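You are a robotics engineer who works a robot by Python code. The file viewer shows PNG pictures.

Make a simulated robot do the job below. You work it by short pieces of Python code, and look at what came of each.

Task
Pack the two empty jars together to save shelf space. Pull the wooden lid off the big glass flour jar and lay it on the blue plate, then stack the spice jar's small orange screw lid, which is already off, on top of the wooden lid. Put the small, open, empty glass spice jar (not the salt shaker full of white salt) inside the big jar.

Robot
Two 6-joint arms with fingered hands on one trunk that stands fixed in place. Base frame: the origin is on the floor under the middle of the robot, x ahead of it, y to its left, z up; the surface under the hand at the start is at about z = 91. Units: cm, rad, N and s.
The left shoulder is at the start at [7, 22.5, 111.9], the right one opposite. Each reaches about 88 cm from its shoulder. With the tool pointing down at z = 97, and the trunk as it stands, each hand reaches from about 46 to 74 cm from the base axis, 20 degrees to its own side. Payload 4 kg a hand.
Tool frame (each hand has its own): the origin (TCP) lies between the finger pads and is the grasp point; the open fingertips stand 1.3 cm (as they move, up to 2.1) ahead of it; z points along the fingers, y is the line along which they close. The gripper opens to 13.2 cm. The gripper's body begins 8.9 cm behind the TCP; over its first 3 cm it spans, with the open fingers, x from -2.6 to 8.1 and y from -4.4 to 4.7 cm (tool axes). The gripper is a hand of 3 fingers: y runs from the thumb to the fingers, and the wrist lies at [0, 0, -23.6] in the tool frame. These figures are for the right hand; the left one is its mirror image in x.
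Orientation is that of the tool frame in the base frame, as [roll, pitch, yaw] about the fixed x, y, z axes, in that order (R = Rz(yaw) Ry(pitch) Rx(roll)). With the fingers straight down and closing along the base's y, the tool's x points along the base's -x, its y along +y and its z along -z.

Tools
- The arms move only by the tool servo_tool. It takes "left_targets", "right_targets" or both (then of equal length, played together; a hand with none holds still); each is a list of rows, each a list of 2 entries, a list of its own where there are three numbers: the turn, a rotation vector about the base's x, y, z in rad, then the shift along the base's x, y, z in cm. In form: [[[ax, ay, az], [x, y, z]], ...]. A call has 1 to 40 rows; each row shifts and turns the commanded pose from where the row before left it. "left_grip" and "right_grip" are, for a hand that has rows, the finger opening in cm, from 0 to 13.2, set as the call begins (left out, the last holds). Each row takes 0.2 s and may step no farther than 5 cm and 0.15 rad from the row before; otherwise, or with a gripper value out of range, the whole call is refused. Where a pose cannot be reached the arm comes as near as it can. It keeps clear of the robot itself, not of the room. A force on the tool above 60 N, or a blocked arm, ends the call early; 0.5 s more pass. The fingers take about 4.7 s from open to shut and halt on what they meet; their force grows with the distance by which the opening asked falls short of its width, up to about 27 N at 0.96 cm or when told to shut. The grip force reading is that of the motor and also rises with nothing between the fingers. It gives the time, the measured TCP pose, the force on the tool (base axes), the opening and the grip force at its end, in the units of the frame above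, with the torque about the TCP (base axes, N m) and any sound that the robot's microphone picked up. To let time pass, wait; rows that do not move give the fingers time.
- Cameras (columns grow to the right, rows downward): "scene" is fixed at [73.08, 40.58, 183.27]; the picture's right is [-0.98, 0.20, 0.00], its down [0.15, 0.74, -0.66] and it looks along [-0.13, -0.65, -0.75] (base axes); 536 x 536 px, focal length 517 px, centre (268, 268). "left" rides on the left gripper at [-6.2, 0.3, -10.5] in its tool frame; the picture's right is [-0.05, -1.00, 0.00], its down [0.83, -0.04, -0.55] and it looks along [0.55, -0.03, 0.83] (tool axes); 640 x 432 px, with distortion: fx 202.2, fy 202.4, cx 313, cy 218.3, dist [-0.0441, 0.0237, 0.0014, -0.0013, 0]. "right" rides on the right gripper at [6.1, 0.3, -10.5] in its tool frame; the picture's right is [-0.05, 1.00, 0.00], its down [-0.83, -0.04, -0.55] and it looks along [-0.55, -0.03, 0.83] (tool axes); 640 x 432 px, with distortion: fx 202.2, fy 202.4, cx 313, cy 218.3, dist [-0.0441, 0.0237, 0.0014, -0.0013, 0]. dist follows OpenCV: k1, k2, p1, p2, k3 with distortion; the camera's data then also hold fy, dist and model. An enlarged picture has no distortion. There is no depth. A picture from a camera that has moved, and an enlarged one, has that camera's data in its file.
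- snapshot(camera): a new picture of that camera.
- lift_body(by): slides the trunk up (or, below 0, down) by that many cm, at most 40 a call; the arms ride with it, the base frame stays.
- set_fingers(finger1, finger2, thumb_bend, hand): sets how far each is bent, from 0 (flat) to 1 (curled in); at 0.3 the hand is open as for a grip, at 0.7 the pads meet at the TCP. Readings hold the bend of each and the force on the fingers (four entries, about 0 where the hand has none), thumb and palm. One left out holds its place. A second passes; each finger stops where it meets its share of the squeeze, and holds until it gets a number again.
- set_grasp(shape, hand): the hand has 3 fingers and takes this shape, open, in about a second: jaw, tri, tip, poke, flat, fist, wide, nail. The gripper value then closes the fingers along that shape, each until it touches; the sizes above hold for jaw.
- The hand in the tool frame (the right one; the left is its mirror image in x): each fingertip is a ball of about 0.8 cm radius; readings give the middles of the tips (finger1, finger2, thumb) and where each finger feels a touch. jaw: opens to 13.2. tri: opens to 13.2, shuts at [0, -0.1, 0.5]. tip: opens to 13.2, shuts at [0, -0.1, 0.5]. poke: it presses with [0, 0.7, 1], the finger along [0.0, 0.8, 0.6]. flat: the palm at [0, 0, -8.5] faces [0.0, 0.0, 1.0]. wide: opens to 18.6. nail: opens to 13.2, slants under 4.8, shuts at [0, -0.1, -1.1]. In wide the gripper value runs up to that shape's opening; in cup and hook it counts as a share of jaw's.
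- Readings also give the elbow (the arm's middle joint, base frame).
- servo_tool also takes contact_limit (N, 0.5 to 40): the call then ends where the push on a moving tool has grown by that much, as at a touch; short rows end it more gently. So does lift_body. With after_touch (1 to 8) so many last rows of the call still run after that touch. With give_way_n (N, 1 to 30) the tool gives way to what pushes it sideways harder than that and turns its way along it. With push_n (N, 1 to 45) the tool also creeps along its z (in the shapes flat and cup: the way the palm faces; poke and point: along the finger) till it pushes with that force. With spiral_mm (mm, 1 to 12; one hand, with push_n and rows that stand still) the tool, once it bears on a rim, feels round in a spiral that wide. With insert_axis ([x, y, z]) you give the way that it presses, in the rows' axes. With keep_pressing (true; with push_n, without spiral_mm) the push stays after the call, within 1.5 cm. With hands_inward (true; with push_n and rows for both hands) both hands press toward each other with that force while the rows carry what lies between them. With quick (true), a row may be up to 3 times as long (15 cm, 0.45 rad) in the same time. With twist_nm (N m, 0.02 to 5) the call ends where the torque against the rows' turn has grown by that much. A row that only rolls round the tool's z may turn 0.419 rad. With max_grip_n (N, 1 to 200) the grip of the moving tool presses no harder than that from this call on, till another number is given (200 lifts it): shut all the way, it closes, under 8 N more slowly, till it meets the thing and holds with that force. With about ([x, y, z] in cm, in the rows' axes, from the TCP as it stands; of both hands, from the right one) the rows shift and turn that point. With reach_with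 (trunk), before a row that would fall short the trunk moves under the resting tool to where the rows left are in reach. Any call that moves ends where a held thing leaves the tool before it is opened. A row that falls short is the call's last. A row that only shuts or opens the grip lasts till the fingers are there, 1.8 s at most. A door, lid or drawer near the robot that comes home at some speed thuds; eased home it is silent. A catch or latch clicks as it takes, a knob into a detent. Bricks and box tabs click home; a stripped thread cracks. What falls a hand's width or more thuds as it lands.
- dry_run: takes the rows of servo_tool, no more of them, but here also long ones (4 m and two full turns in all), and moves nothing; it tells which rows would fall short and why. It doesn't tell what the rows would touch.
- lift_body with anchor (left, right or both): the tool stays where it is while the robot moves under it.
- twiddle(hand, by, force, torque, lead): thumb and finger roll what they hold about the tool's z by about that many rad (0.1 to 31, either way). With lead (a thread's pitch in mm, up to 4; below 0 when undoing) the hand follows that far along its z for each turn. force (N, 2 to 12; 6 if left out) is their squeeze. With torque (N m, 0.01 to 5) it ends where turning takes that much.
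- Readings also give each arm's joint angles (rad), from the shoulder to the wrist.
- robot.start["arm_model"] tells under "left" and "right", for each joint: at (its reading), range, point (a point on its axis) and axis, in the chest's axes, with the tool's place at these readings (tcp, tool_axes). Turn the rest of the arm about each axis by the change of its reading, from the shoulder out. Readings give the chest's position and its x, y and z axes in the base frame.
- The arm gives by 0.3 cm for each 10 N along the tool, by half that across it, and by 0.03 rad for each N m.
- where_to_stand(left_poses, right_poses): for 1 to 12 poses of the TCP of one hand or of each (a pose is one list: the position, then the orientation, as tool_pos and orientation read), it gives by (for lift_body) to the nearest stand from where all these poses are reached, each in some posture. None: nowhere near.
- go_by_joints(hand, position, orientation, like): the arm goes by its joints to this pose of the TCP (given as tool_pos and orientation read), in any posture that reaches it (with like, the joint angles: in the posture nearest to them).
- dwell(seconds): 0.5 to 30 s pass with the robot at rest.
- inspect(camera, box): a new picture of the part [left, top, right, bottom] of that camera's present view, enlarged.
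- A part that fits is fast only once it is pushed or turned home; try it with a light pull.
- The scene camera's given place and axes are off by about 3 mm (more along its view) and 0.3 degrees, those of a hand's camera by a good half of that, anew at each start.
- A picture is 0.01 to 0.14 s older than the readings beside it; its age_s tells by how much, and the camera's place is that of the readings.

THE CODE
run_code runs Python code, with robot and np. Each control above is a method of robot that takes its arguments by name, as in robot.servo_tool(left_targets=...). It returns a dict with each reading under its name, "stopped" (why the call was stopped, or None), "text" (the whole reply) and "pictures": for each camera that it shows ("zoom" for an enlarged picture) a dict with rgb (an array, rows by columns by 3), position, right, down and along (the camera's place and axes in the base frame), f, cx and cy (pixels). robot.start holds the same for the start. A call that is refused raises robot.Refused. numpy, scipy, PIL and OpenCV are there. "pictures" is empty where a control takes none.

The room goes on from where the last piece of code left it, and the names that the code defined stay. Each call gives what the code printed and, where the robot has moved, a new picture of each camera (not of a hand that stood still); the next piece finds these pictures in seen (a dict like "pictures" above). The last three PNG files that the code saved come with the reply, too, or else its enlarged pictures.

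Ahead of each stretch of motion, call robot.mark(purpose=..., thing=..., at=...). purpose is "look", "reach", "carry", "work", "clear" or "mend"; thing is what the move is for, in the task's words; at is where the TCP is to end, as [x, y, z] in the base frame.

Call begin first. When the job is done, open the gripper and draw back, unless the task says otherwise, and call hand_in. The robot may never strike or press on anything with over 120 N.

Request:
begin()

```text
The code runs in /workdir/runs/start0.
time: 0.0
left_tool_pos: [54.83, 22.49, 119.05]
left_orientation: [-3.142, -0.002, -3.14]
left_contact_force: [0.9, 0.5, 0.1]
left_torque: [0.0, 0.02, -0.04]
left_finger_gap: 13.21
left_grasp_force: 0.1
left_shape: jaw
left_bend: [0.3, 0.3, 0.3]
left_finger forces: [0.0, 0.0, 0.0, 0.0, 0.0, 0.0]
left_fingertips: [[-1.17, 7.45, 0.47], [1.13, 7.37, 0.5], [-0.06, -7.54, 0.34]]
left_joint angles: [2.812, 0.0, 0.0, 1.265, 0.0, -1.531, 1.571]
left_elbow: [20.3, 22.44, 141.62]
right_tool_pos: [45.28, -46.52, 123.22]
right_orientation: [-3.139, -0.049, -3.137]
right_contact_force: [0.1, -0.6, 0.4]
right_torque: [-0.01, -0.02, 0.01]
right_finger_gap: 13.19
right_grasp_force: 0.0
right_shape: jaw
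right_bend: [0.3, 0.3, 0.3]
right_finger forces: [0.0, 0.0, 0.0, 0.0, 0.0, 0.0]
right_fingertips: [[1.21, 7.39, 0.54], [-1.21, 7.43, 0.5], [0.02, -7.41, 0.41]]
right_joint angles: [3.0, 0.531, 0.0, 1.182, -0.545, -1.796, -1.775]
right_elbow: [13.8, -38.81, 138.95]
trunk travel left (down, up): [-65.2, 18.8]
chest position: [2.11, 0.02, 111.92]
chest axes: [[0.9998, 0.0003, -0.019], [-0.0003, 1.0, 0.0], [0.019, 0.0, 0.9998]]
at 0 s; pictures: scene, right, left
```

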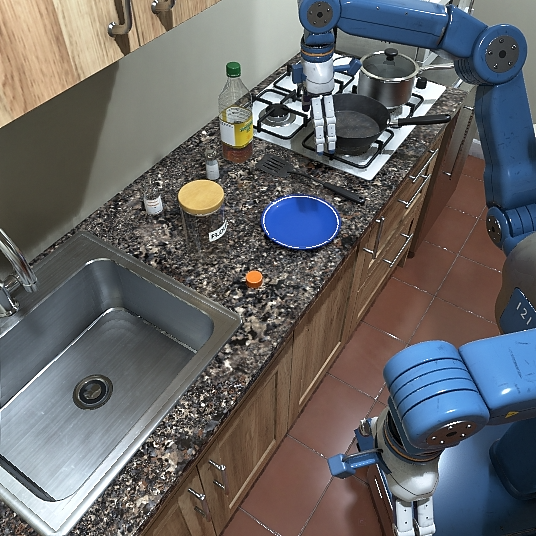

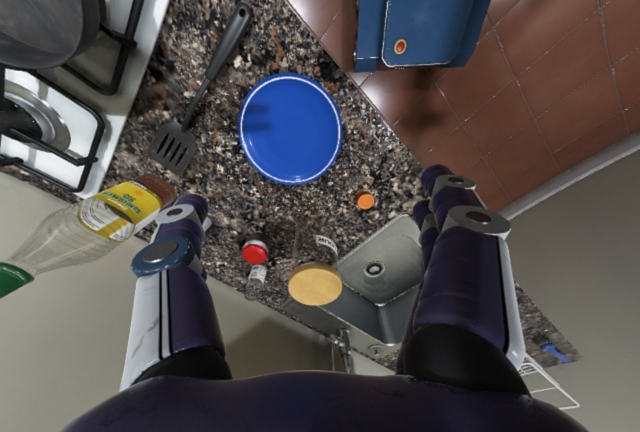

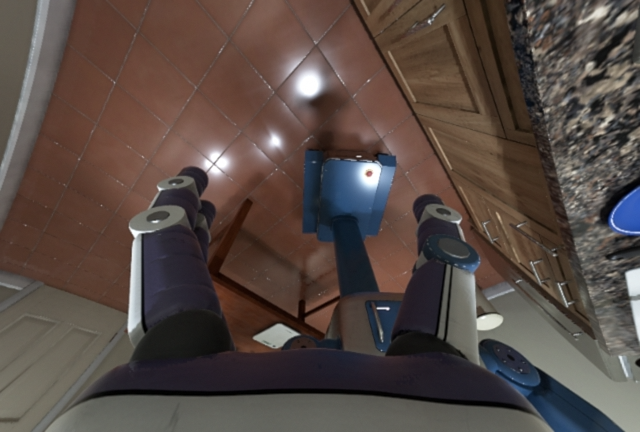

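```python
import json
S=robot.start
print(S.keys())
for k,v in S['pictures'].items():
    print(k,{a:(b if a!='rgb' else b.shape) for a,b in v.items()})
print(S['arm_model'])
from PIL import Image
z1=robot.inspect(camera='scene',box=[130,150,270,290])
z2=robot.inspect(camera='scene',box=[225,180,355,310])
z3=robot.inspect(camera='right',box=[220,180,390,320])
for z in (z1,z2,z3):
    print({a:(b if a!='rgb' else b.shape) for a,b in z['pictures']['zoom'].items()})
```

```text
dict_keys(['stopped', 'text', 'time', 'left_tool_pos', 'left_orientation', 'left_contact_force', 'left_torque', 'left_finger_gap', 'left_grasp_force', 'left_shape', 'left_bend', 'left_finger forces', 'left_fingertips', 'left_joint angles', 'left_elbow', 'right_tool_pos', 'right_orientation', 'right_contact_force', 'right_torque', 'right_finger_gap', 'right_grasp_force', 'right_shape', 'right_bend', 'right_finger forces', 'right_fingertips', 'right_joint angles', 'right_elbow', 'trunk travel left (down, up)', 'chest position', 'chest axes', 'pictures', 'arm_model'])
scene {'position': array([ 73.08,  40.58, 183.27]), 'right': array([-0.9793,  0.2025,  0.    ]), 'down': array([ 0.1524,  0.7369, -0.6586]), 'along': array([-0.1334, -0.645 , -0.7525]), 'f': 517.4, 'cx': 268.0, 'cy': 268.0, 'age_s': 0.038, 'rgb': (536, 536, 3)}
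right {'position': array([ 39.69, -45.99, 134.13]), 'right': array([ 0.0455,  0.9989, -0.0045]), 'down': array([ 0.8573, -0.0367,  0.5136]), 'along': array([ 0.5128, -0.0272, -0.8581]), 'f': 202.2, 'cx': 313.0, 'cy': 218.3, 'fy': 202.4, 'dist': array([-0.0441,  0.0237,  0.0014, -0.0013,  0.    ]), 'model': 'radial', 'age_s': 0.043, 'rgb': (432, 640, 3)}
left {'position': array([ 60.76,  22.75, 129.56]), 'right': array([ 5.210e-02, -9.986e-01,  7.000e-04]), 'down': array([-0.8295, -0.0428,  0.557 ]), 'along': array([-0.5561, -0.0296, -0.8305]), 'f': 202.2, 'cx': 313.0, 'cy': 218.3, 'fy': 202.4, 'dist': array([-0.0441,  0.0237,  0.0014, -0.0013,  0.    ]), 'model': 'radial', 'age_s': 0.05, 'rgb': (432, 640, 3)}
{'left': {'at': [2.81242, 0.0, 0.0, 1.26449, 0.0, -1.53048, 1.5708], 'range': [[-1.15192, 2.96706], [-0.40143, 2.56563], [0.0, 0.0], [0.03491, 2.51327], [-2.86234, 2.86234], [-2.00713, 2.00713], [-3.00197, 3.00197]], 'point': [[4.87, 15.5, 0.14], [4.87, 22.5, 0.14], [7.82, 22.5, 9.35], [17.57, 22.5, 29.94], [27.74, 22.5, 32.9], [49.32, 22.5, 32.82], [49.52, 22.5, 27.32]], 'axis': [[0.0, -1.0, 0.0], [-0.9523, 0.0, 0.3051], [0.0, 0.0, 0.0], [0.0, 1.0, -0.0001], [-1.0, 0.0, 0.0038], [0.0, -1.0, 0.0], [-0.0366, 0.0, 0.9993]], 'slides': [False, False, False, False, False, False, False], 'tcp': [50.19, 22.5, 9.2], 'tool_axes': [[-0.9993, 0.0, -0.0366], [0.0, 1.0, 0.0], [0.0366, 0.0, -0.9993]]}, 'right': {'at': [3.00074, 0.53041, 0.0, 1.18089, -0.54542, -1.79629, -1.77552], 'range': [[-1.15192, 2.96706], [-0.40143, 2.56563], [0.0, 0.0], [0.03491, 2.51327], [-2.86234, 2.86234], [-2.00713, 2.00713], [-3.00197, 3.00197]], 'point': [[4.87, -15.5, 0.14], [4.87, -22.5, 0.14], [5.88, -27.39, 8.42], [11.23, -38.82, 27.39], [20.11, -42.17, 32.07], [40.79, -46.33, 36.67], [40.73, -46.34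, 31.17]], 'axis': [[0.0, -1.0, 0.0], [0.9926, 0.0, -0.1215], [0.0, 0.0, 0.0], [0.0614, 0.8626, 0.5021], [0.9579, -0.1923, 0.2132], [-0.198, -0.9802, 0.0054], [-0.0115, -0.0032, -0.9999]], 'slides': [False, False, False, False, False, False, False], 'tcp': [40.52, -46.4, 13.04], 'tool_axes': [[-0.9999, -0.0054, 0.0115], [-0.0054, 1.0, -0.0032], [-0.0115, -0.0032, -0.9999]]}}
{'position': array([ 73.08,  40.58, 183.27]), 'right': array([-0.9793,  0.2025,  0.    ]), 'down': array([ 0.1524,  0.7369, -0.6586]), 'along': array([-0.1334, -0.645 , -0.7525]), 'f': 1980.9, 'cx': 528.3, 'cy': 451.8, 'age_s': 0.038, 'rgb': (536, 536, 3)}
{'position': array([ 73.08,  40.58, 183.27]), 'right': array([-0.9793,  0.2025,  0.    ]), 'down': array([ 0.1524,  0.7369, -0.6586]), 'along': array([-0.1334, -0.645 , -0.7525]), 'f': 2133.2, 'cx': 177.3, 'cy': 362.8, 'age_s': 0.038, 'rgb': (536, 536, 3)}
{'position': array([ 39.69, -45.99, 134.13]), 'right': array([ 0.0455,  0.9989, -0.0045]), 'down': array([ 0.8573, -0.0367,  0.5136]), 'along': array([ 0.5128, -0.0272, -0.8581]), 'f': 621.3, 'cx': 344.4, 'cy': 118.9, 'age_s': 0.043, 'rgb': (435, 640, 3)}
at 0 s; pictures: 002_zoom.png, 003_zoom.png, 004_zoom.png
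```

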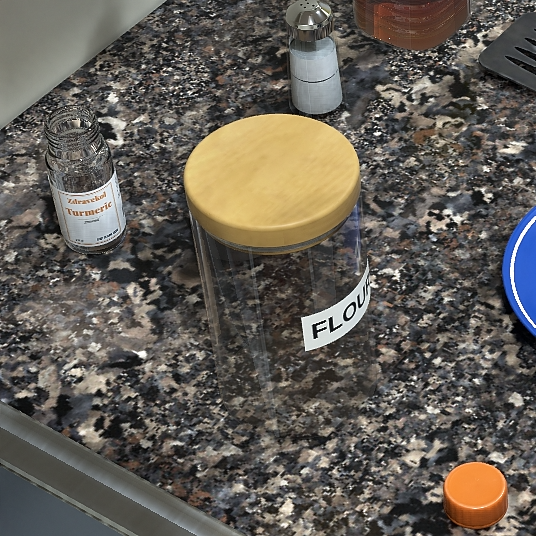

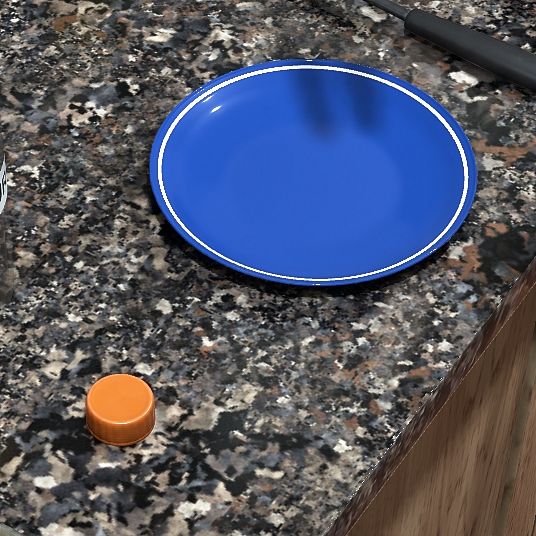

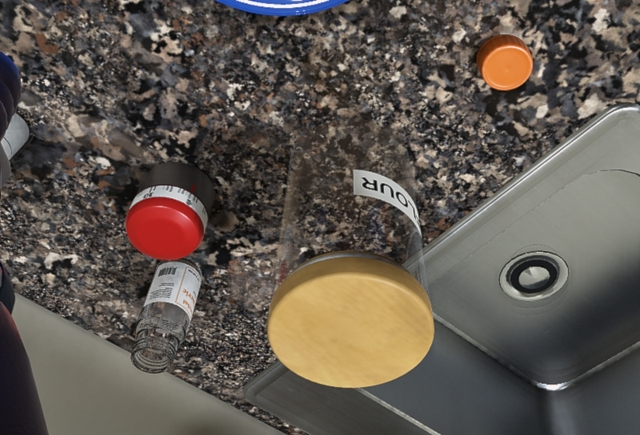

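```python
import cv2
from scipy.spatial.transform import Rotation as Rot
from scipy.optimize import least_squares
def ray(p,u,v):
    if 'dist' in p and p.get('dist') is not None:
        K=np.array([[p['f'],0,p['cx']],[0,p.get('fy',p['f']),p['cy']],[0,0,1]])
        x,y=cv2.undistortPointsIter(np.array([[[u,v]]],float),K,np.array(p['dist']),None,None,(3,100,1e-9))[0,0]
    else:
        x=(u-p['cx'])/p['f'];y=(v-p['cy'])/p['f']
    d=np.array(p['along'])+x*np.array(p['right'])+y*np.array(p['down'])
    return np.array(p['position'],float),d/np.linalg.norm(d)
def onz(p,u,v,z):
    o,d=ray(p,u,v);return o+d*(z-o[2])/d[2]
def proj(p,X):
    X=np.atleast_2d(X)-np.array(p['position'])
    c=np.stack([X@np.array(p['right']),X@np.array(p['down']),X@np.array(p['along'])],1)
    if 'dist' in p and p.get('dist') is not None:
        K=np.array([[p['f'],0,p['cx']],[0,p.get('fy',p['f']),p['cy']],[0,0,1]])
        return cv2.projectPoints(c.reshape(-1,1,3),np.zeros(3),np.zeros(3),K,np.array(p['dist']))[0][:,0]
    return np.stack([p['cx']+p['f']*c[:,0]/c[:,2],p['cy']+p['f']*c[:,1]/c[:,2]],1)
def tri(*obs):
    A=np.zeros((3,3));b=np.zeros(3);rs=[]
    for p,u,v in obs:
        o,d=ray(p,u,v);M=np.eye(3)-np.outer(d,d);A+=M;b+=M@o;rs.append((o,d))
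    X=np.linalg.solve(A,b)
    return X,[round(float(np.linalg.norm(np.cross(X-o,d))),2) for o,d in rs]
np.set_printoptions(precision=2,suppress=True)
Z1,Z2,Z3=[z['pictures']['zoom'] for z in (z1,z2,z3)]
P0=S['pictures']
print('wood top',tri((Z1,272,168),(Z3,351,330)))
print('orange top',tri((Z1,476,484),(Z3,507,68)))
print('orange top',tri((Z2,120,396),(Z3,507,68)))
print('spice top',tri((Z1,70,121),(Z3,153,357)))
print('plate',tri((Z2,313,171),(P0['right'],290,128)))
za=robot.inspect(camera='scene',box=[125,170,185,230])['pictures']['zoom']
zb=robot.inspect(camera='right',box=[225,230,295,310])['pictures']['zoom']
zc=robot.inspect(camera='right',box=[220,55,360,195])['pictures']['zoom']
```

```text
wood top (array([ 69.77, -47.16, 108.75]), [0.16, 0.16])
orange top (array([ 60.59, -35.11,  92.75]), [0.03, 0.03])
orange top (array([ 60.6 , -35.15,  92.81]), [0.08, 0.08])
spice top (array([ 81.7 , -63.78, 100.79]), [0.17, 0.17])
plate (array([ 44.96, -51.11,  91.9 ]), [0.62, 0.62])
at 0 s; pictures: 005_zoom.png, 006_zoom.png, 007_zoom.png
```

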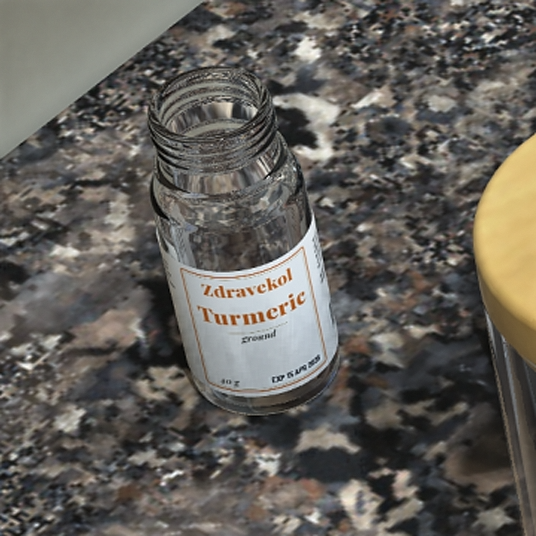

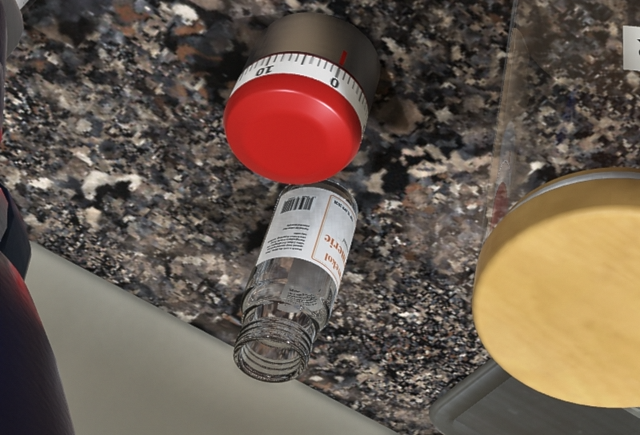

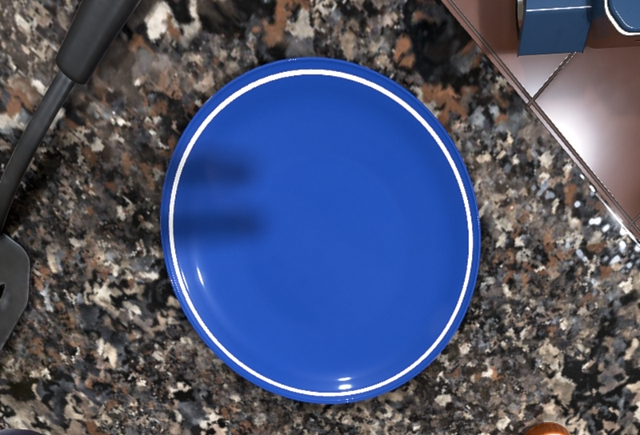

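```python
def mask_contour(p,fn):
    hsv=cv2.cvtColor(np.ascontiguousarray(p['rgb']),cv2.COLOR_RGB2HSV).astype(int)
    m=fn(hsv[...,0],hsv[...,1],hsv[...,2]).astype(np.uint8)
    m=cv2.morphologyEx(m,cv2.MORPH_OPEN,np.ones((5,5),np.uint8))
    m=cv2.morphologyEx(m,cv2.MORPH_CLOSE,np.ones((9,9),np.uint8))
    cs,_=cv2.findContours(m,cv2.RETR_EXTERNAL,cv2.CHAIN_APPROX_NONE)
    return max(cs,key=cv2.contourArea)[:,0].astype(float)
th=np.linspace(0,2*np.pi,181)[:-1]
def circ(x,y,z,r): return np.stack([x+r*np.cos(th),y+r*np.sin(th),z+0*th],1)
def hull_res(p,pts3,cont):
    h=cv2.convexHull(proj(p,pts3).astype(np.float32))
    sc=np.linalg.norm(pts3.mean(0)-p['position'])/p['f']
    return np.array([cv2.pointPolygonTest(h,(float(a),float(b)),True) for a,b in cont[::4]])*sc
def fitcyl(obs,x0):
    f=lambda q:np.concatenate([hull_res(p,np.vstack([circ(q[0],q[1],q[2],q[3]),circ(q[0],q[1],q[2]-q[4],q[3])]),c) for p,c in obs])
    r=least_squares(f,x0,loss='soft_l1',f_scale=0.05,diff_step=1e-4)
    return r.x,np.median(np.abs(r.fun))
wood=lambda h,s,v:(h>14)&(h<28)&(s>85)&(v>95)
org=lambda h,s,v:(h>5)&(h<18)&(s>150)&(v>120)
blue=lambda h,s,v:(h>100)&(h<125)&(s>140)&(v>70)
print('wood',fitcyl([(Z1,mask_contour(Z1,wood)),(Z3,mask_contour(Z3,wood))],[69.8,-47.2,108.7,5.2,1.5]))
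print('orange',fitcyl([(Z2,mask_contour(Z2,org)),(Z3,mask_contour(Z3,org))],[60.6,-35.1,92.8,2,1.5]))
# plate: white ring
def ringpts(p):
    hsv=cv2.cvtColor(np.ascontiguousarray(p['rgb']),cv2.COLOR_RGB2HSV).astype(int)
    m=blue(hsv[...,0],hsv[...,1],hsv[...,2]).astype(np.uint8)
    m=cv2.morphologyEx(m,cv2.MORPH_CLOSE,np.ones((11,11),np.uint8))
    m=cv2.morphologyEx(m,cv2.MORPH_OPEN,np.ones((11,11),np.uint8))
    cs,_=cv2.findContours(m,cv2.RETR_EXTERNAL,cv2.CHAIN_APPROX_NONE)
    return max(cs,key=cv2.contourArea)[:,0].astype(float)
obs=[(Z2,ringpts(Z2)),(zc,ringpts(zc))]
r=least_squares(lambda q:np.concatenate([hull_res(p,circ(*q),c) for p,c in obs]),[45,-51,92,10],loss='soft_l1',f_scale=0.05,diff_step=1e-4);print('plate',r.x,np.median(abs(r.fun)))
print('spice top',tri((za,210,105),(zb,271,357)))
for z in (96,97,98): print('timer',onz(zb,292,135,z),onz(zb,224,125,z-1),onz(zb,362,135,z-1))
print('timer base edge',onz(zb,320,12,91))
print('salt',onz(Z1,316,100,91),'bottle',onz(P0['scene'],237,154,91))
print('wall', onz(Z1,0,130,91),onz(Z1,165,0,91), onz(Z3,16,294,91),onz(Z3,300,430,91))
print('edge', onz(Z2,328,530,91),onz(Z2,535,258,91), onz(zc,442,0,91),onz(zc,638,245,91))
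print('sink', onz(P0['scene'],80,231,91),onz(P0['scene'],243,318,91))
h1=robot.inspect(camera='scene',box=[250,10,400,160])['pictures']['zoom']
h2=robot.inspect(camera='scene',box=[320,390,466,536])['pictures']['zoom']
h3=robot.inspect(camera='scene',box=[160,175,250,265])['pictures']['zoom']
```

```text
wood (array([ 69.93, -47.16, 108.76,   4.96,   1.29]), np.float64(0.021467129645323046))
orange (array([ 60.68, -35.07,  92.8 ,   1.64,   1.29]), np.float64(0.07921717806419229))
plate [ 45.66 -50.83  92.9   10.  ] 0.03781060531262011
spice top (array([ 81.69, -63.75, 100.88]), [0.07, 0.07])
timer [ 72.45 -62.15  96.  ] [ 72.57 -65.64  95.  ] [ 73.44 -59.27  95.  ]
timer [ 71.59 -61.73  97.  ] [ 71.73 -65.14  96.  ] [ 72.58 -58.94  96.  ]
timer [ 70.73 -61.3   98.  ] [ 70.89 -64.64  97.  ] [ 71.72 -58.6   97.  ]
timer base edge [ 69.09 -61.41  91.  ]
salt [ 65.02 -75.22  91.  ] bottle [ 56.63 -83.91  91.  ]
wall [ 87.81 -76.45  91.  ] [ 74.83 -89.67  91.  ] [ 84.  -80.3  91. ] [107.11 -54.39  91.  ]
edge [ 51.21 -25.16  91.  ] [ 33.99 -42.35  91.  ] [ 33.24 -43.05  91.  ] [ 46.33 -30.28  91.  ]
sink [100.75 -60.31  91.  ] [ 65.01 -25.4   91.  ]
at 0 s; pictures: 008_zoom.png, 009_zoom.png, 010_zoom.png
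```

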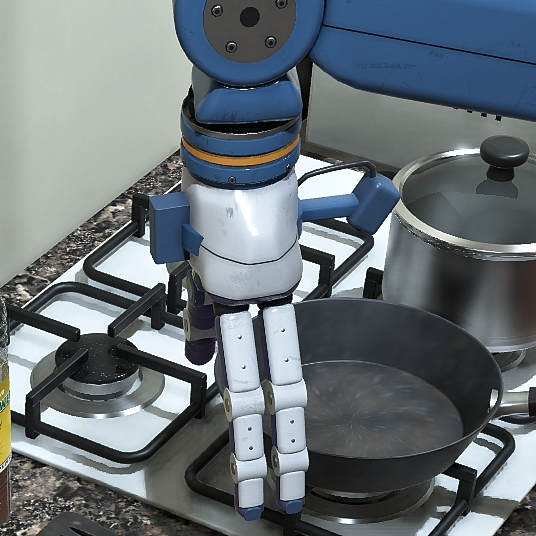

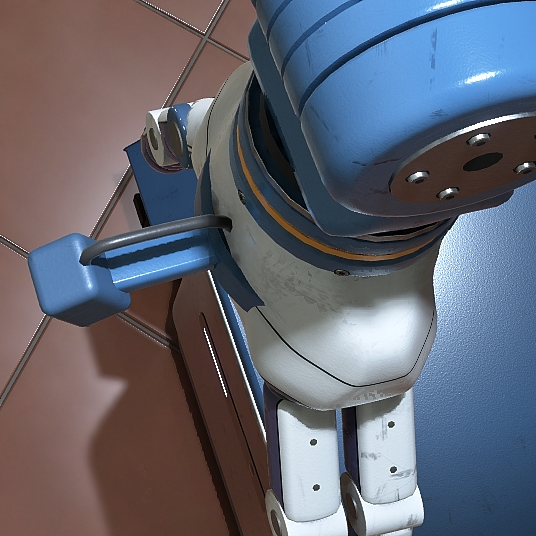

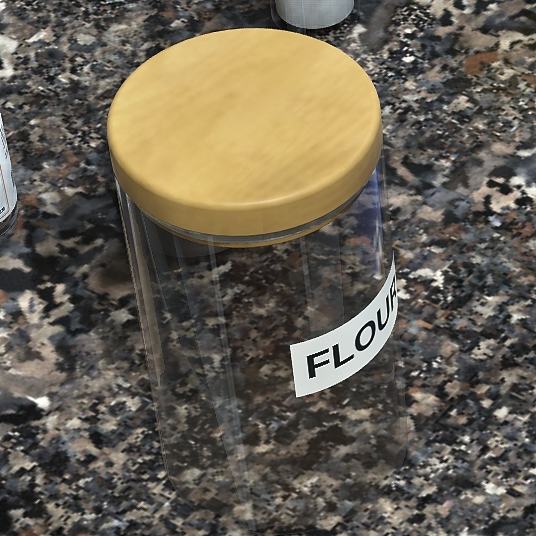

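```python
sc=P0['scene']
for dep in (28,32,35,38):
    out=[]
    for u,v in ((0,127),(220,0)):
        o,d=ray(sc,u,v);t=((164.3-dep*2**.5)-(o[0]-o[1]))/(d[0]-d[1]);out.append(o+t*d)
    print(dep,out)
AM=S['arm_model']
def fk(q,hand='right',chest=None,axes=None):
    m=AM[hand];T=np.eye(4);pts=[];axs=[]
    for i in range(7):
        p=np.array(m['point'][i]);a=np.array(m['axis'][i])
        pts.append(T[:3,:3]@p+T[:3,3]);axs.append(T[:3,:3]@a)
        if np.linalg.norm(a)<.5: continue
        R=Rot.from_rotvec(a/np.linalg.norm(a)*(q[i]-m['at'][i])).as_matrix()
        A=np.eye(4);A[:3,:3]=R;A[:3,3]=p-R@p;T=T@A
    tcp=T[:3,:3]@np.array(m['tcp'])+T[:3,3];Rt=T[:3,:3]@np.array(m['tool_axes']).T
    C=np.array(S['chest position'] if chest is None else chest);Rc=np.array(S['chest axes'] if axes is None else axes).T
    return C+Rc@tcp,Rc@Rt,[C+Rc@p for p in pts],[Rc@a for a in axs]
p,R,pts,axs=fk(S['right_joint angles']);print(p,Rot.from_matrix(R).as_euler('xyz'),S['right_tool_pos'],S['right_orientation'],pts[1],pts[3])
def ori(az,tilt,flip=False):
    a=np.radians(az);t=np.radians(tilt)
    z=np.array([np.sin(t)*np.cos(a),np.sin(t)*np.sin(a),-np.cos(t)]);y=np.array([-np.sin(a),np.cos(a),0])*(-1 if flip else 1)
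    return np.stack([np.cross(y,z),y,z],1)
def eul(R): return [float(v) for v in Rot.from_matrix(R).as_euler('xyz')]
def pose(p,R): return [float(v) for v in p]+eul(R)
for t in (5,10,12,15,18,20,25):
    print('lid',t,robot.where_to_stand(right_poses=[pose([69.7,-47.1,109],ori(-21.4,t))])['text'])
for az in (-29,-20,-15):
  for t in (55,60,65,70,75):
    print('spice',az,t,robot.where_to_stand(right_poses=[pose([81.3,-63.6,98],ori(az,t,True))])['text'])
print('left',robot.where_to_stand(left_poses=[pose([69.3,-46.5,102],ori(-48,85))])['text'])
h4=robot.inspect(camera='scene',box=[280,45,370,135])['pictures']['zoom']
h5=robot.inspect(camera='scene',box=[0,0,268,268])['pictures']['zoom']
```

```text
28 [array([ 96.96, -27.74, 142.09]), array([ 60.96, -63.74, 142.22])]
32 [array([ 95.5 , -23.55, 144.62]), array([ 61.7 , -57.34, 144.74])]
35 [array([ 94.4 , -20.41, 146.51]), array([ 62.26, -52.54, 146.63])]
38 [array([ 93.3 , -17.26, 148.41]), array([ 62.82, -47.74, 148.52])]
[ 42.89 -46.35 124.12] [-3.14 -0.03 -3.14] [45.28, -46.52, 123.22] [-3.139, -0.049, -3.137] [  6.99 -22.48 111.97] [ 13.89 -38.81 139.08]
lid 5 by: None
lid 10 by: None
lid 12 by: None
lid 15 by: None
lid 18 by: 10.0
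lid 20 by: 10.0
lid 25 by: 10.0
spice -29 55 by: None
spice -29 60 by: None
spice -29 65 by: None
spice -29 70 by: None
spice -29 75 by: None
spice -20 55 by: None
spice -20 60 by: None
spice -20 65 by: None
spice -20 70 by: None
spice -20 75 by: None
spice -15 55 by: None
spice -15 60 by: None
spice -15 65 by: None
spice -15 70 by: None
spice -15 75 by: None
left by: None
at 0 s; pictures: scene, 034_zoom.png, 035_zoom.png
```

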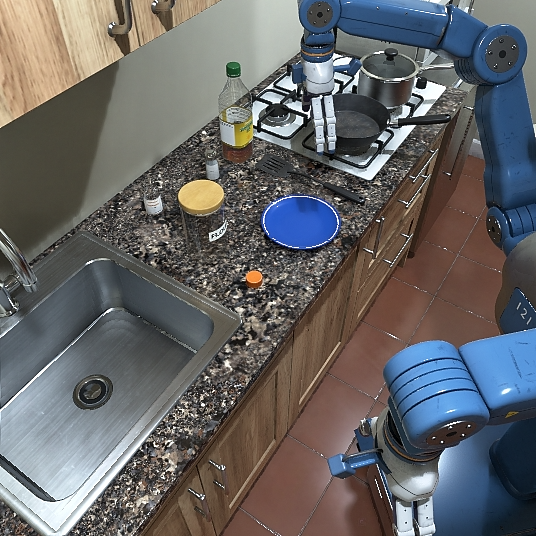

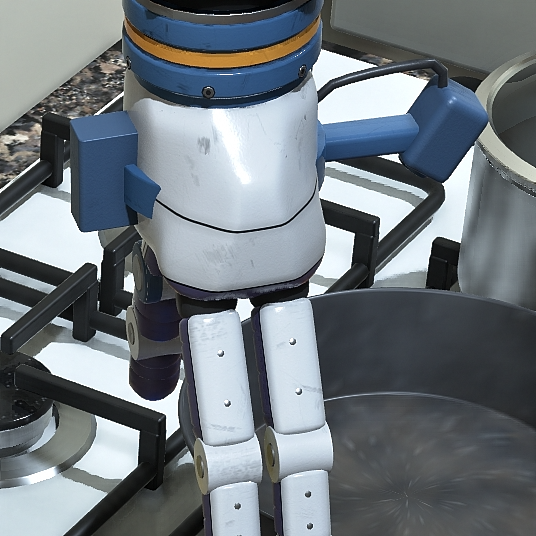

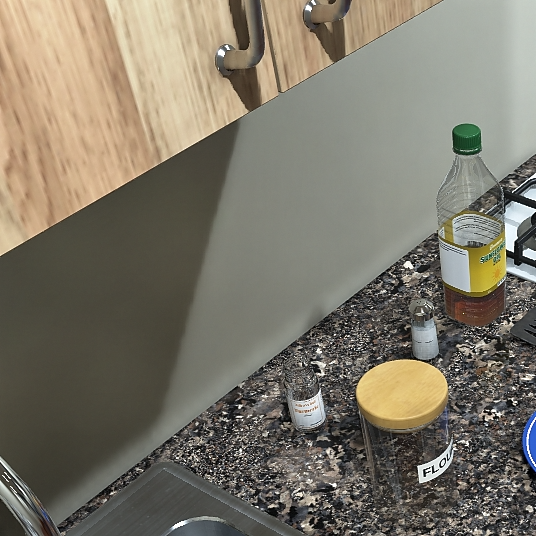

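```python
def Rof(o): return Rot.from_euler('xyz',o).as_matrix()
def draw(p,sets,name):
    im=np.ascontiguousarray(p['rgb']).copy()
    for X,c in sets:
        for u,v in proj(p,X):
            if abs(u)<5000 and abs(v)<5000: cv2.circle(im,(int(round(u)),int(round(v))),1 if len(X)>20 else 3,c,-1)
    Image.fromarray(im).save(name)
p0=np.array(S['right_tool_pos']);R0=Rof(S['right_orientation'])
tips=p0+np.array(S['right_fingertips'])@R0.T
draw(h1,[(tips,(255,0,0)),(np.array([P0['right']['position'],p0+R0@[0,0,-23.6]]),(0,255,0)),(p0+np.array([[x,0,z] for x in (-3,-4,-5,-6) for z in (-9,-11,-13,-15)])@R0.T,(255,255,0))],'a.png')
def seg(pa,Ra,pb,Rb,n=1):
    rv=Rot.from_matrix(Rb@Ra.T).as_rotvec()/n;d=(np.array(pb)-np.array(pa))/n
    return [[[float(x) for x in rv],[float(x) for x in d]] for _ in range(n)]
for t in (0,5,10,15,20):
    print('lid',t,robot.dry_run(right_targets=seg(p0,R0,[69.7,-47.1,109.5],ori(-21.4,t)))['text'])
for az,t in ((-29,55),(-29,62),(-29,70),(-18,62),(-18,70)):
    rows=seg(p0,R0,[55,-50,118],ori(-100,0))+seg([55,-50,118],ori(-100,0),[65,-55,115],ori(az,30,True))+seg([65,-55,115],ori(az,30,True),[81.3,-63.6,98],ori(az,t,True))
    print('spice',az,t,robot.dry_run(right_targets=rows)['text'])
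    rows=seg(p0,R0,[55,-50,118],ori(80,0))+seg([55,-50,118],ori(80,0),[65,-55,115],ori(az,30,True))+seg([65,-55,115],ori(az,30,True),[81.3,-63.6,98],ori(az,t,True))
    print('spice+',az,t,robot.dry_run(right_targets=rows)['text'])
```

```text
lid 0 right hand would fall short: row 1 (row 1: the arm is stretched; short by 10.9 cm and 0.14 rad; no clear posture reaches the last pose from here; it does with the tool turned by [-0.192, -0.489, 0.0] rad about the base axes; with reach_with the robot looks for a place from which the rows are in reach)
right fingertips at the last pose, as now bent (base frame): [[71.1, -39.6, 109.0], [73.3, -40.5, 109.0], [66.8, -53.9, 109.1]]
lid 5 right hand would fall short: row 1 (row 1: the arm is stretched; short by 8.4 cm and 0.122 rad; no clear posture reaches the last pose from here; it does with the tool turned by [-0.192, -0.489, 0.0] rad about the base axes; with reach_with the robot looks for a place from which the rows are in reach)
right fingertips at the last pose, as now bent (base frame): [[71.1, -39.6, 108.9], [73.3, -40.5, 109.1], [66.8, -53.9, 109.1]]
lid 10 right hand would fall short: row 1 (row 1: the arm is stretched; short by 4.6 cm and 0.07 rad; the last pose is in reach with the trunk moved by 10.0 cm; with reach_with the robot looks for a place from which the rows are in reach)
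right fingertips at the last pose, as now bent (base frame): [[71.2, -39.7, 108.8], [73.4, -40.5, 109.2], [66.8, -54.0, 109.1]]
lid 15 every row is in reach
right fingertips at the last pose, as now bent (base frame): [[71.2, -39.7, 108.7], [73.4, -40.5, 109.3], [66.8, -54.0, 109.2]]
lid 20 every row is in reach
right fingertips at the last pose, as now bent (base frame): [[71.3, -39.7, 108.6], [73.4, -40.5, 109.5], [66.9, -54.0, 109.2]]
spice -29 55 right hand would fall short: row 3 (row 3: the arm is stretched; short by 2.4 cm and 0.035 rad; no clear posture reaches the last pose from here; with reach_with the robot looks for a place from which the rows are in reach)
right fingertips at the last pose, as now bent (base frame): [[78.5, -70.5, 98.7], [77.3, -69.8, 96.8], [85.0, -57.0, 97.8]]
spice+ -29 55 right hand would fall short: row 1, 2, 3 (row 1: joint 6 at its end (1 is at the shoulder); short by 2.5 cm and 0.297 rad; no clear posture reaches the last pose from here; with reach_with the robot looks for a place from which the rows are in reach)
right fingertips at the last pose, as now bent (base frame): [[78.5, -70.5, 98.7], [77.3, -69.8, 96.8], [85.0, -57.0, 97.8]]
spice -29 62 every row is in reach
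right fingertips at the last pose, as now bent (base frame): [[78.4, -70.4, 98.9], [77.4, -69.9, 96.7], [85.0, -57.0, 97.8]]
spice+ -29 62 right hand would fall short: row 1, 2, 3 (row 1: joint 6 at its end (1 is at the shoulder); short by 2.5 cm and 0.297 rad; another posture of the arm reaches the last pose; with reach_with the robot looks for a place from which the rows are in reach)
right fingertips at the last pose, as now bent (base frame): [[78.4, -70.4, 98.9], [77.4, -69.9, 96.7], [85.0, -57.0, 97.8]]
spice -29 70 right hand would fall short: row 3 (row 3: joint 6 at its end (1 is at the shoulder); short by 2.1 cm and 0.07 rad; another posture of the arm reaches the last pose; with reach_with the robot looks for a place from which the rows are in reach)
right fingertips at the last pose, as now bent (base frame): [[78.3, -70.3, 99.0], [77.6, -69.9, 96.7], [85.0, -57.1, 97.9]]
spice+ -29 70 right hand would fall short: row 1, 2, 3 (row 1: joint 6 at its end (1 is at the shoulder); short by 2.5 cm and 0.297 rad; another posture of the arm reaches the last pose; with reach_with the robot looks for a place from which the rows are in reach)
right fingertips at the last pose, as now bent (base frame): [[78.3, -70.3, 99.0], [77.6, -69.9, 96.7], [85.0, -57.1, 97.9]]
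spice -18 62 every row is in reach
right fingertips at the last pose, as now bent (base frame): [[79.8, -70.8, 98.9], [78.7, -70.4, 96.7], [83.7, -56.4, 97.8]]
spice+ -18 62 right hand would fall short: row 1, 2, 3 (row 1: joint 6 at its end (1 is at the shoulder); short by 2.5 cm and 0.297 rad; another posture of the arm reaches the last pose; with reach_with the robot looks for a place from which the rows are in reach)
right fingertips at the last pose, as now bent (base frame): [[79.8, -70.8, 98.9], [78.7, -70.4, 96.7], [83.7, -56.4, 97.8]]
spice -18 70 every row is in reach
right fingertips at the last pose, as now bent (base frame): [[79.6, -70.8, 99.0], [78.9, -70.5, 96.7], [83.7, -56.4, 97.9]]
spice+ -18 70 right hand would fall short: row 1, 2, 3 (row 1: joint 6 at its end (1 is at the shoulder); short by 2.5 cm and 0.297 rad; another posture of the arm reaches the last pose; with reach_with the robot looks for a place from which the rows are in reach)
right fingertips at the last pose, as now bent (base frame): [[79.6, -70.8, 99.0], [78.9, -70.5, 96.7], [83.7, -56.4, 97.9]]
at 0 s; pictures: scene, a.png
```

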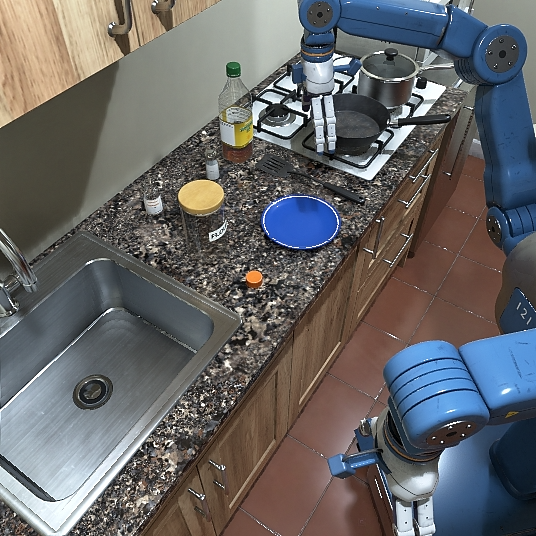

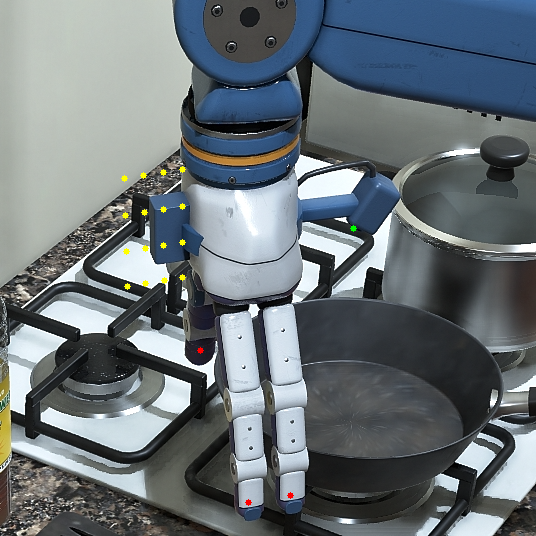

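```python
from scipy.interpolate import PchipInterpolator
from scipy.spatial.transform import RotationSpline, Slerp
last=S
def cur(): return np.array(last['right_tool_pos'],float),Rof(last['right_orientation'])
def fkt(q,dz=0.0,hand='right'):
    Rc=np.array(S['chest axes']).T
    p,R,pts,axs=fk(q,hand);up=np.array([0,0,dz])
    return Rc@(p+up),Rc@R,[Rc@(x+up) for x in pts],[Rc@a for a in axs]
IDX=[0,1,3,4,5,6]
def ik(p,R,q0,dz=0.0,hand='right'):
    rg=np.array(AM[hand]['range'])[IDX].copy();rg[2,0]=0.2
    def f(x):
        q=np.zeros(7);q[IDX]=x;a,B,_,_=fkt(q,dz,hand)
        return np.r_[a-p,20*Rot.from_matrix(B@R.T).as_rotvec()]
    r=least_squares(f,np.clip(np.array(q0)[IDX],rg[:,0]+1e-3,rg[:,1]-1e-3),bounds=(rg[:,0],rg[:,1]))
    q=np.zeros(7);q[IDX]=r.x;return q,float(np.linalg.norm(r.fun))
def path(wps,start=None,v=3.0,w=0.12,ease=True):
    st=cur() if start is None else start
    P=np.array([st[0]]+[np.array(a,float) for a,b in wps]);Rs=Rot.from_matrix(np.array([st[1]]+[b for a,b in wps]))
    L=[max(np.linalg.norm(P[i+1]-P[i])/v,(Rs[i+1]*Rs[i].inv()).magnitude()/w,1e-3) for i in range(len(P)-1)]
    t=np.r_[0,np.cumsum(L)];fp=PchipInterpolator(t,P)
    Q=Rs.as_quat()
    for i in range(1,len(Q)):
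        if Q[i]@Q[i-1]<0: Q[i]*=-1
    fq=PchipInterpolator(t,Q);fr=lambda s:Rot.from_quat(fq(s))
    tt=np.linspace(0,t[-1],600);pp=fp(tt);rr=fr(tt)
    ds=np.maximum(np.linalg.norm(np.diff(pp,axis=0),axis=1)/v,(rr[1:]*rr[:-1].inv()).magnitude()/w)+1e-9
    s=np.r_[0,np.cumsum(ds)];sm=(s[1:]+s[:-1])/2
    sp=np.minimum(1,np.sqrt(2*np.minimum(sm,s[-1]-sm)/3.0)+0.02) if ease else np.ones_like(sm)
    T=np.r_[0,np.cumsum(ds/sp)];n=max(1,int(np.ceil(T[-1])))
    ts=np.interp(np.linspace(0,T[-1],n+1),T,tt);pp=fp(ts);rr=fr(ts)
    rows=[[[float(x) for x in (rr[i+1]*rr[i].inv()).as_rotvec()],[float(x) for x in pp[i+1]-pp[i]]] for i in range(n)]
    return rows,[(pp[i],rr[i].as_matrix()) for i in range(1,n+1)]
ZERO=[[0,0,0],[0,0,0]]
def show(r):
    global last
    last=r
    print({k:r[k] for k in r if k in('stopped','time') or (k.startswith('right_') and k not in('right_shape','right_elbow'))})
    ex=[l for l in r['text'].split('\n') if not l.startswith(('left_','right_','time','chest axes'))]
    print('  ',ex)
    return r
def go(wps,v=3.0,w=0.12,ease=True,tail=0,**kw):
    rows,_=path(wps,v=v,w=w,ease=ease);rows+= [ZERO]*tail
    assert len(rows)<=40,len(rows)
    return show(robot.servo_tool(right_targets=rows,**kw))
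print(fkt(S['right_joint angles'])[0])
LID=np.array([69.93,-47.16,108.1]);RL=ori(-22,18)
g=LID-1.05*RL[:,2];pre=g-4.0*RL[:,2]
wps=[(pre,RL)]
rows,ps=path(wps);q=S['right_joint angles']
for p,R in ps[::3]+[ps[-1],(g,RL),(g+[0,0,3],RL)]:
    q,e=ik(p,R,q);print(p,q,round(e,2))
d=robot.dry_run(right_targets=rows+seg(pre,RL,g,RL)+seg(g,RL,g+[0,0,3],RL));print(d['text'])
if 'every row' in d['text']:
    robot.mark(purpose='reach',thing='wooden lid',at=[float(x) for x in g])
    go(wps)
```

```text
[ 45.25 -46.34 123.28]
[ 45.94 -46.52 122.93] [ 2.97  0.53  0.    1.15 -0.54 -1.79 -1.78] 0.29
[ 52.79 -46.54 119.88] [ 2.84  0.5   0.    1.1  -0.48 -1.6  -1.67] 0.0
[ 60.97 -46.56 116.24] [ 2.64  0.44  0.    0.97 -0.4  -1.4  -1.56] 0.0
[ 67.82 -46.57 113.2 ] [ 2.45  0.39  0.    0.8  -0.33 -1.28 -1.46] 0.0
[ 68.48 -46.58 112.9 ] [ 2.43  0.39  0.    0.78 -0.32 -1.28 -1.45] 0.0
[ 69.63 -47.04 109.1 ] [ 2.37  0.4   0.    0.8  -0.31 -1.2  -1.45] 0.0
[ 69.63 -47.04 112.1 ] [ 2.35  0.38  0.    0.68 -0.29 -1.3  -1.48] 0.0
every row is in reach
right fingertips at the last pose, as now bent (base frame): [[71.3, -39.7, 111.3], [73.4, -40.5, 112.0], [66.7, -53.9, 111.8]]
{'stopped': None, 'time': 3.5, 'right_tool_pos': [68.27, -46.46, 113.03], 'right_orientation': [-3.138, 0.311, 2.76], 'right_contact_force': [0.4, -0.1, 0.5], 'right_torque': [-0.04, 0.03, -0.04], 'right_finger_gap': 13.19, 'right_grasp_force': 0.1, 'right_bend': [0.3, 0.3, 0.3], 'right_finger forces': [0.0, 0.0, 0.1, 0.0, 0.1, 0.0], 'right_fingertips': [[1.21, 7.39, 0.54], [-1.21, 7.43, 0.5], [0.02, -7.41, 0.41]], 'right_joint angles': [2.433, 0.384, 0.0, 0.787, -0.323, -1.281, -1.452]}
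   ["right joints allow a turn about the tool's z of: [4.363, -1.396]", 'trunk travel left (down, up): [-65.2, 18.8]', 'chest position: [2.09, 0.01, 111.92]']
at 3 s; pictures: scene, right
```

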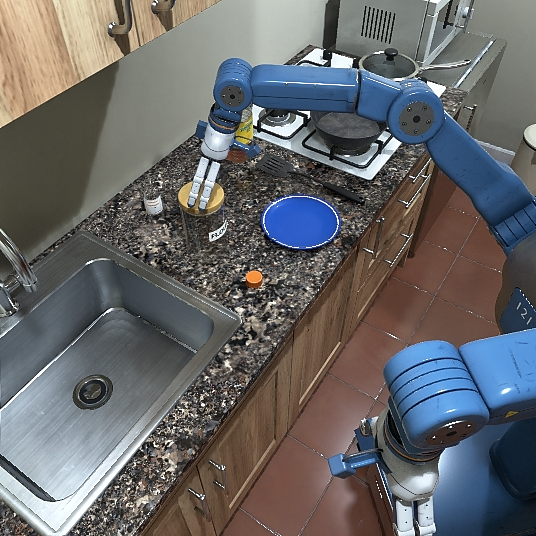

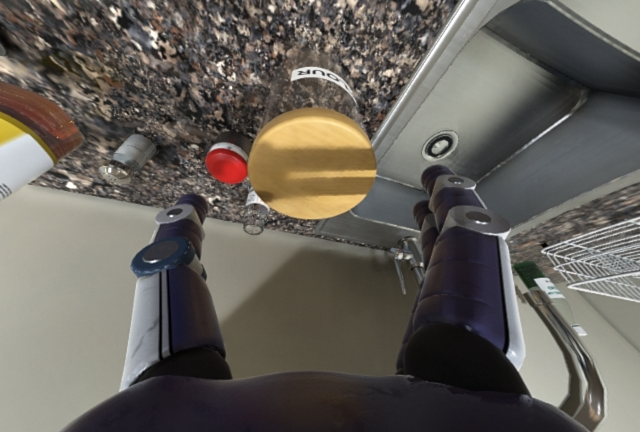

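```python
P1=dict(seen)
r=robot.inspect(camera='right',box=[225,40,405,230]);Z4=r['pictures']['zoom']
print(r.get('right_tool_pos'),Z4['position'],P1['right']['position'])
wood2=lambda h,s,v:(h>14)&(h<28)&(s>95)&(v>55)
c4=mask_contour(Z4,wood2)
fa=fitcyl([(Z4,c4),(Z3,mask_contour(Z3,wood))],[69.8,-47.2,108.7,5.0,1.3]);print(fa)
fb=fitcyl([(Z4,c4),(Z1,mask_contour(Z1,wood)),(Z3,mask_contour(Z3,wood))],[69.8,-47.2,108.7,5.0,1.3]);print(fb)
q=fa[0]
draw(Z4,[(circ(q[0],q[1],q[2],q[3]),(255,0,0)),(circ(q[0],q[1],q[2]-q[4],q[3]),(0,255,0)),(circ(q[0],q[1],91,q[3]),(0,255,255))],'a.png')
Z5=robot.inspect(camera='right',box=[190,120,300,245])['pictures']['zoom']
Image.fromarray(Z5['rgb']).save('b.png')
Z6=robot.inspect(camera='scene',box=[160,140,280,260])['pictures']['zoom']
p,R=cur()
draw(Z6,[(p+np.array(last['right_fingertips'])@R.T,(255,0,0))],'c.png')
def ortho(p,x0,x1,y0,y1,z,st=0.1):
    xs,ys=np.meshgrid(np.arange(x0,x1,st),np.arange(y0,y1,st));uv=proj(p,np.stack([xs.ravel(),ys.ravel(),np.full(xs.size,z)],1)).astype(np.float32)
    return cv2.remap(cv2.cvtColor(np.ascontiguousarray(p['rgb']),cv2.COLOR_RGB2GRAY),uv[:,0].reshape(xs.shape),uv[:,1].reshape(xs.shape),cv2.INTER_LINEAR).astype(np.float32)
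for box in ((59,66,-66,-54),(62,66,-42,-32)):
    zs=np.arange(89.5,92.5,.1);c=[np.corrcoef(ortho(P0['right'],*box,z).ravel(),ortho(P1['right'],*box,z).ravel())[0,1] for z in zs];print('counter',zs[np.argmax(c)],max(c))
```

```text
None [ 59.89 -42.94 121.14] [ 59.89 -42.94 121.14]
(array([ 69.18, -47.12, 109.3 ,   4.8 ,   1.28]), np.float64(0.04786807676685806))
(array([ 69.74, -47.29, 108.59,   5.09,   1.09]), np.float64(0.09419253264196396))
counter 91.49999999999989 0.8579638297813842
counter 91.49999999999989 0.17232797134245637
at 3 s; pictures: a.png, b.png, c.png
```

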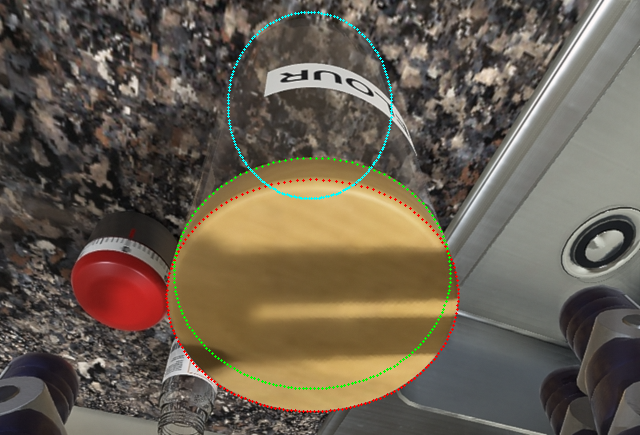

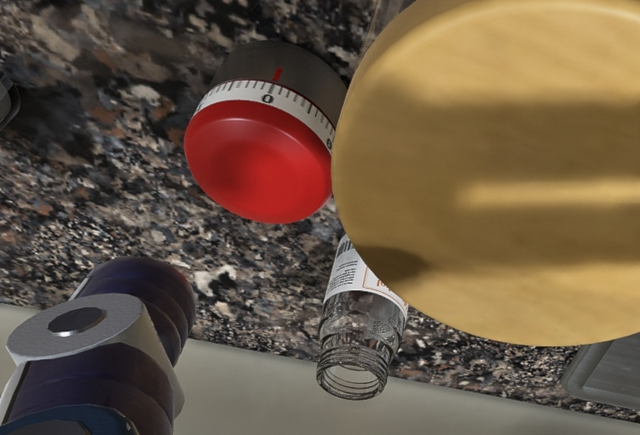

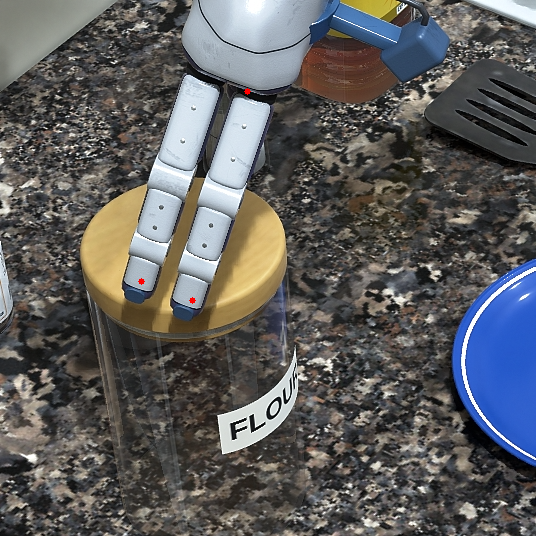

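```python
def camR(p): return np.stack([p['right'],p['down'],p['along']],1)
Rm=R0.T@camR(P0['right']);tm=R0.T@(P0['right']['position']-p0);print(tm)
def tcp_from(p):
    R=camR(p)@np.linalg.inv(Rm);R=Rot.from_matrix(R).as_matrix();return p['position']-R@tm,R
print('tcp now',tcp_from(Z4)[0],eul(tcp_from(Z4)[1]),pre,eul(RL))
def matches(pa,pb,z=91.2,thr=0.75,h=2.5):
    out=[]
    for x in np.arange(28,104,3.5):
        for y in np.arange(-92,-10,3.5):
            if not 82<x-y<158: continue
            ok=True
            for p in (pa,pb):
                X=np.array([[x+a,y+b,z] for a in(-h-1.5,h+1.5) for b in(-h-1.5,h+1.5)])
                if ((X-p['position'])@p['along']).min()<5: ok=False;break
                uv=proj(p,X);H,W=p['rgb'].shape[:2]
                if uv.min()<0 or uv[:,0].max()>W or uv[:,1].max()>H: ok=False
            if not ok: continue
            A=cv2.GaussianBlur(ortho(pa,x-h,x+h-.01,y-h,y+h-.01,z),(0,0),1.2);B=cv2.GaussianBlur(ortho(pb,x-h-1.5,x+h+1.49,y-h-1.5,y+h+1.49,z),(0,0),1.2)
            gy,gx=np.gradient(A);ev=np.linalg.eigvalsh([[np.mean(gx*gx),np.mean(gx*gy)],[np.mean(gx*gy),np.mean(gy*gy)]])
            if ev[0]<6 or ev[0]/ev[1]<.4: continue
            m=cv2.matchTemplate(B,A,cv2.TM_CCOEFF_NORMED);i,j=np.unravel_index(m.argmax(),m.shape)
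            if m.max()<thr or min(i,j)<1 or i>m.shape[0]-2 or j>m.shape[1]-2: continue
            dj=.5*(m[i,j-1]-m[i,j+1])/(m[i,j-1]-2*m[i,j]+m[i,j+1]);di=.5*(m[i-1,j]-m[i+1,j])/(m[i-1,j]-2*m[i,j]+m[i+1,j])
            out.append(np.r_[proj(pa,[x,y,z])[0],proj(pb,[x+(j+dj-15)*.1,y+(i+di-15)*.1,z])[0]])
    return np.array(out)
pairs=[(P0['scene'],P0['right']),(P0['scene'],P1['right']),(P0['right'],P1['right']),(Z1,Z3),(Z2,zc),(Z1,Z4)]
MS=[(a,b,matches(a,b)) for a,b in pairs];print([len(m) for a,b,m in MS])
def isscene(p): return abs(p['position'][2]-183.27)<.01
CAL=np.zeros(12)
def cal(p,c=None):
    c=CAL if c is None else c
    e=c[:6] if isscene(p) else c[6:12];R=camR(p);q=dict(p);R2=R@Rot.from_rotvec(np.radians(e[:3])).as_matrix()
    q['position']=p['position']+R@e[3:];q['right'],q['down'],q['along']=R2.T;return q
def onzs(p,uv,z):
    uv=np.array(uv,float)
    if p.get('dist') is not None:
        K=np.array([[p['f'],0,p['cx']],[0,p['fy'],p['cy']],[0,0,1]]);xy=cv2.undistortPointsIter(uv.reshape(-1,1,2).copy(),K,np.array(p['dist']),None,None,(3,100,1e-9))[:,0]
    else: xy=(uv-[p['cx'],p['cy']])/p['f']
    d=np.c_[xy,np.ones(len(xy))]@camR(p).T;return p['position']+d*((z-p['position'][2])/d[:,2])[:,None]
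def hres(p,pts3,cont):
    uv=proj(p,pts3);idx=cv2.convexHull(uv.astype(np.float32),returnPoints=False)[:,0];h=uv[idx];e=np.roll(h,-1,0)-h
    n=np.c_[e[:,1],-e[:,0]];n/=np.linalg.norm(n,axis=1)[:,None]+1e-12
    if np.mean(np.sum((h-h.mean(0))*n,1))<0:n=-n
    return (cont@n.T-np.sum(h*n,1)).max(1)*((pts3.mean(0)-p['position'])@p['along'])/p['f']
def lidpts(q,rr=.25): return np.vstack([circ(q[0],q[1],q[2],q[3]-rr),circ(q[0],q[1],q[2]-.3*rr,q[3]-.3*rr),circ(q[0],q[1],q[2]-rr,q[3]),circ(q[0],q[1],q[2]-q[4],q[3])])
def sub(c,n=40): return c[np.linspace(0,len(c)-1,n).astype(int)]
LO=[(Z4,sub(c4)),(Z1,sub(mask_contour(Z1,wood))),(Z3,sub(mask_contour(Z3,wood)))]
PRI=np.array([.3,.3,.3,.3,.3,.6,.17,.17,.17,.17,.17,.3])
def F(x):
    r=[x[:12]/PRI,[(x[12]-91)/.4]]
    for a,b,m in MS:
        if len(m): r.append(((onzs(cal(a,x),m[:,:2],x[12])-onzs(cal(b,x),m[:,2:],x[12]))[:,:2]/.1).ravel())
    for p,c in LO: r.append(hres(cal(p,x),lidpts(x[13:18]),c)/.06)
    return np.concatenate(r)
r=least_squares(F,np.r_[np.zeros(12),91,69.8,-47.2,108.7,5,1.5],loss='soft_l1')
print(r.x[:6],r.x[6:12],r.x[12:],np.median(abs(r.fun)));print(np.sqrt(np.diag(np.linalg.inv(r.jac.T@r.jac))))
CAL=r.x[:12].copy();ZC=r.x[12];LQ=r.x[13:18].copy()
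Z7=robot.inspect(camera='right',box=[120,120,520,300])['pictures']['zoom']
p,R=tcp_from(Z7);u=np.random.randn(4000,3);u/=np.linalg.norm(u,axis=1)[:,None]
im=np.ascontiguousarray(Z7['rgb']).copy()
for t in p+np.array(last['right_fingertips'])@R.T:
    for pp,c in((Z7,(255,0,0)),(cal(Z7),(0,255,0))): cv2.polylines(im,[cv2.convexHull(proj(pp,t+.8*u).astype(np.int32))],True,c,1)
Image.fromarray(im).resize((im.shape[1]*2,im.shape[0]*2)).save('a.png')
```

```text
[  6.12   0.53 -10.62]
tcp now [ 68.08 -46.85 112.88] [-3.1380142001214932, 0.3094716110214577, 2.7591391141307358] [ 68.48 -46.58 112.9 ] [3.141592653589793, 0.3141592653589793, 2.7576202181510405]
[87, 18, 24, 28, 4, 2]
[-0.36  0.13  0.24 -0.13 -0.4  -0.08] [-0.11 -0.3   0.25  0.54 -0.12  0.33] [ 90.77  69.8  -46.88 108.83   4.92   1.45] 0.4149703908317548
[0.05 0.06 0.09 0.23 0.23 0.5  0.07 0.06 0.09 0.25 0.17 0.2  0.28 0.11
 0.26 0.25 0.02 0.04]
at 3 s; pictures: a.png
```

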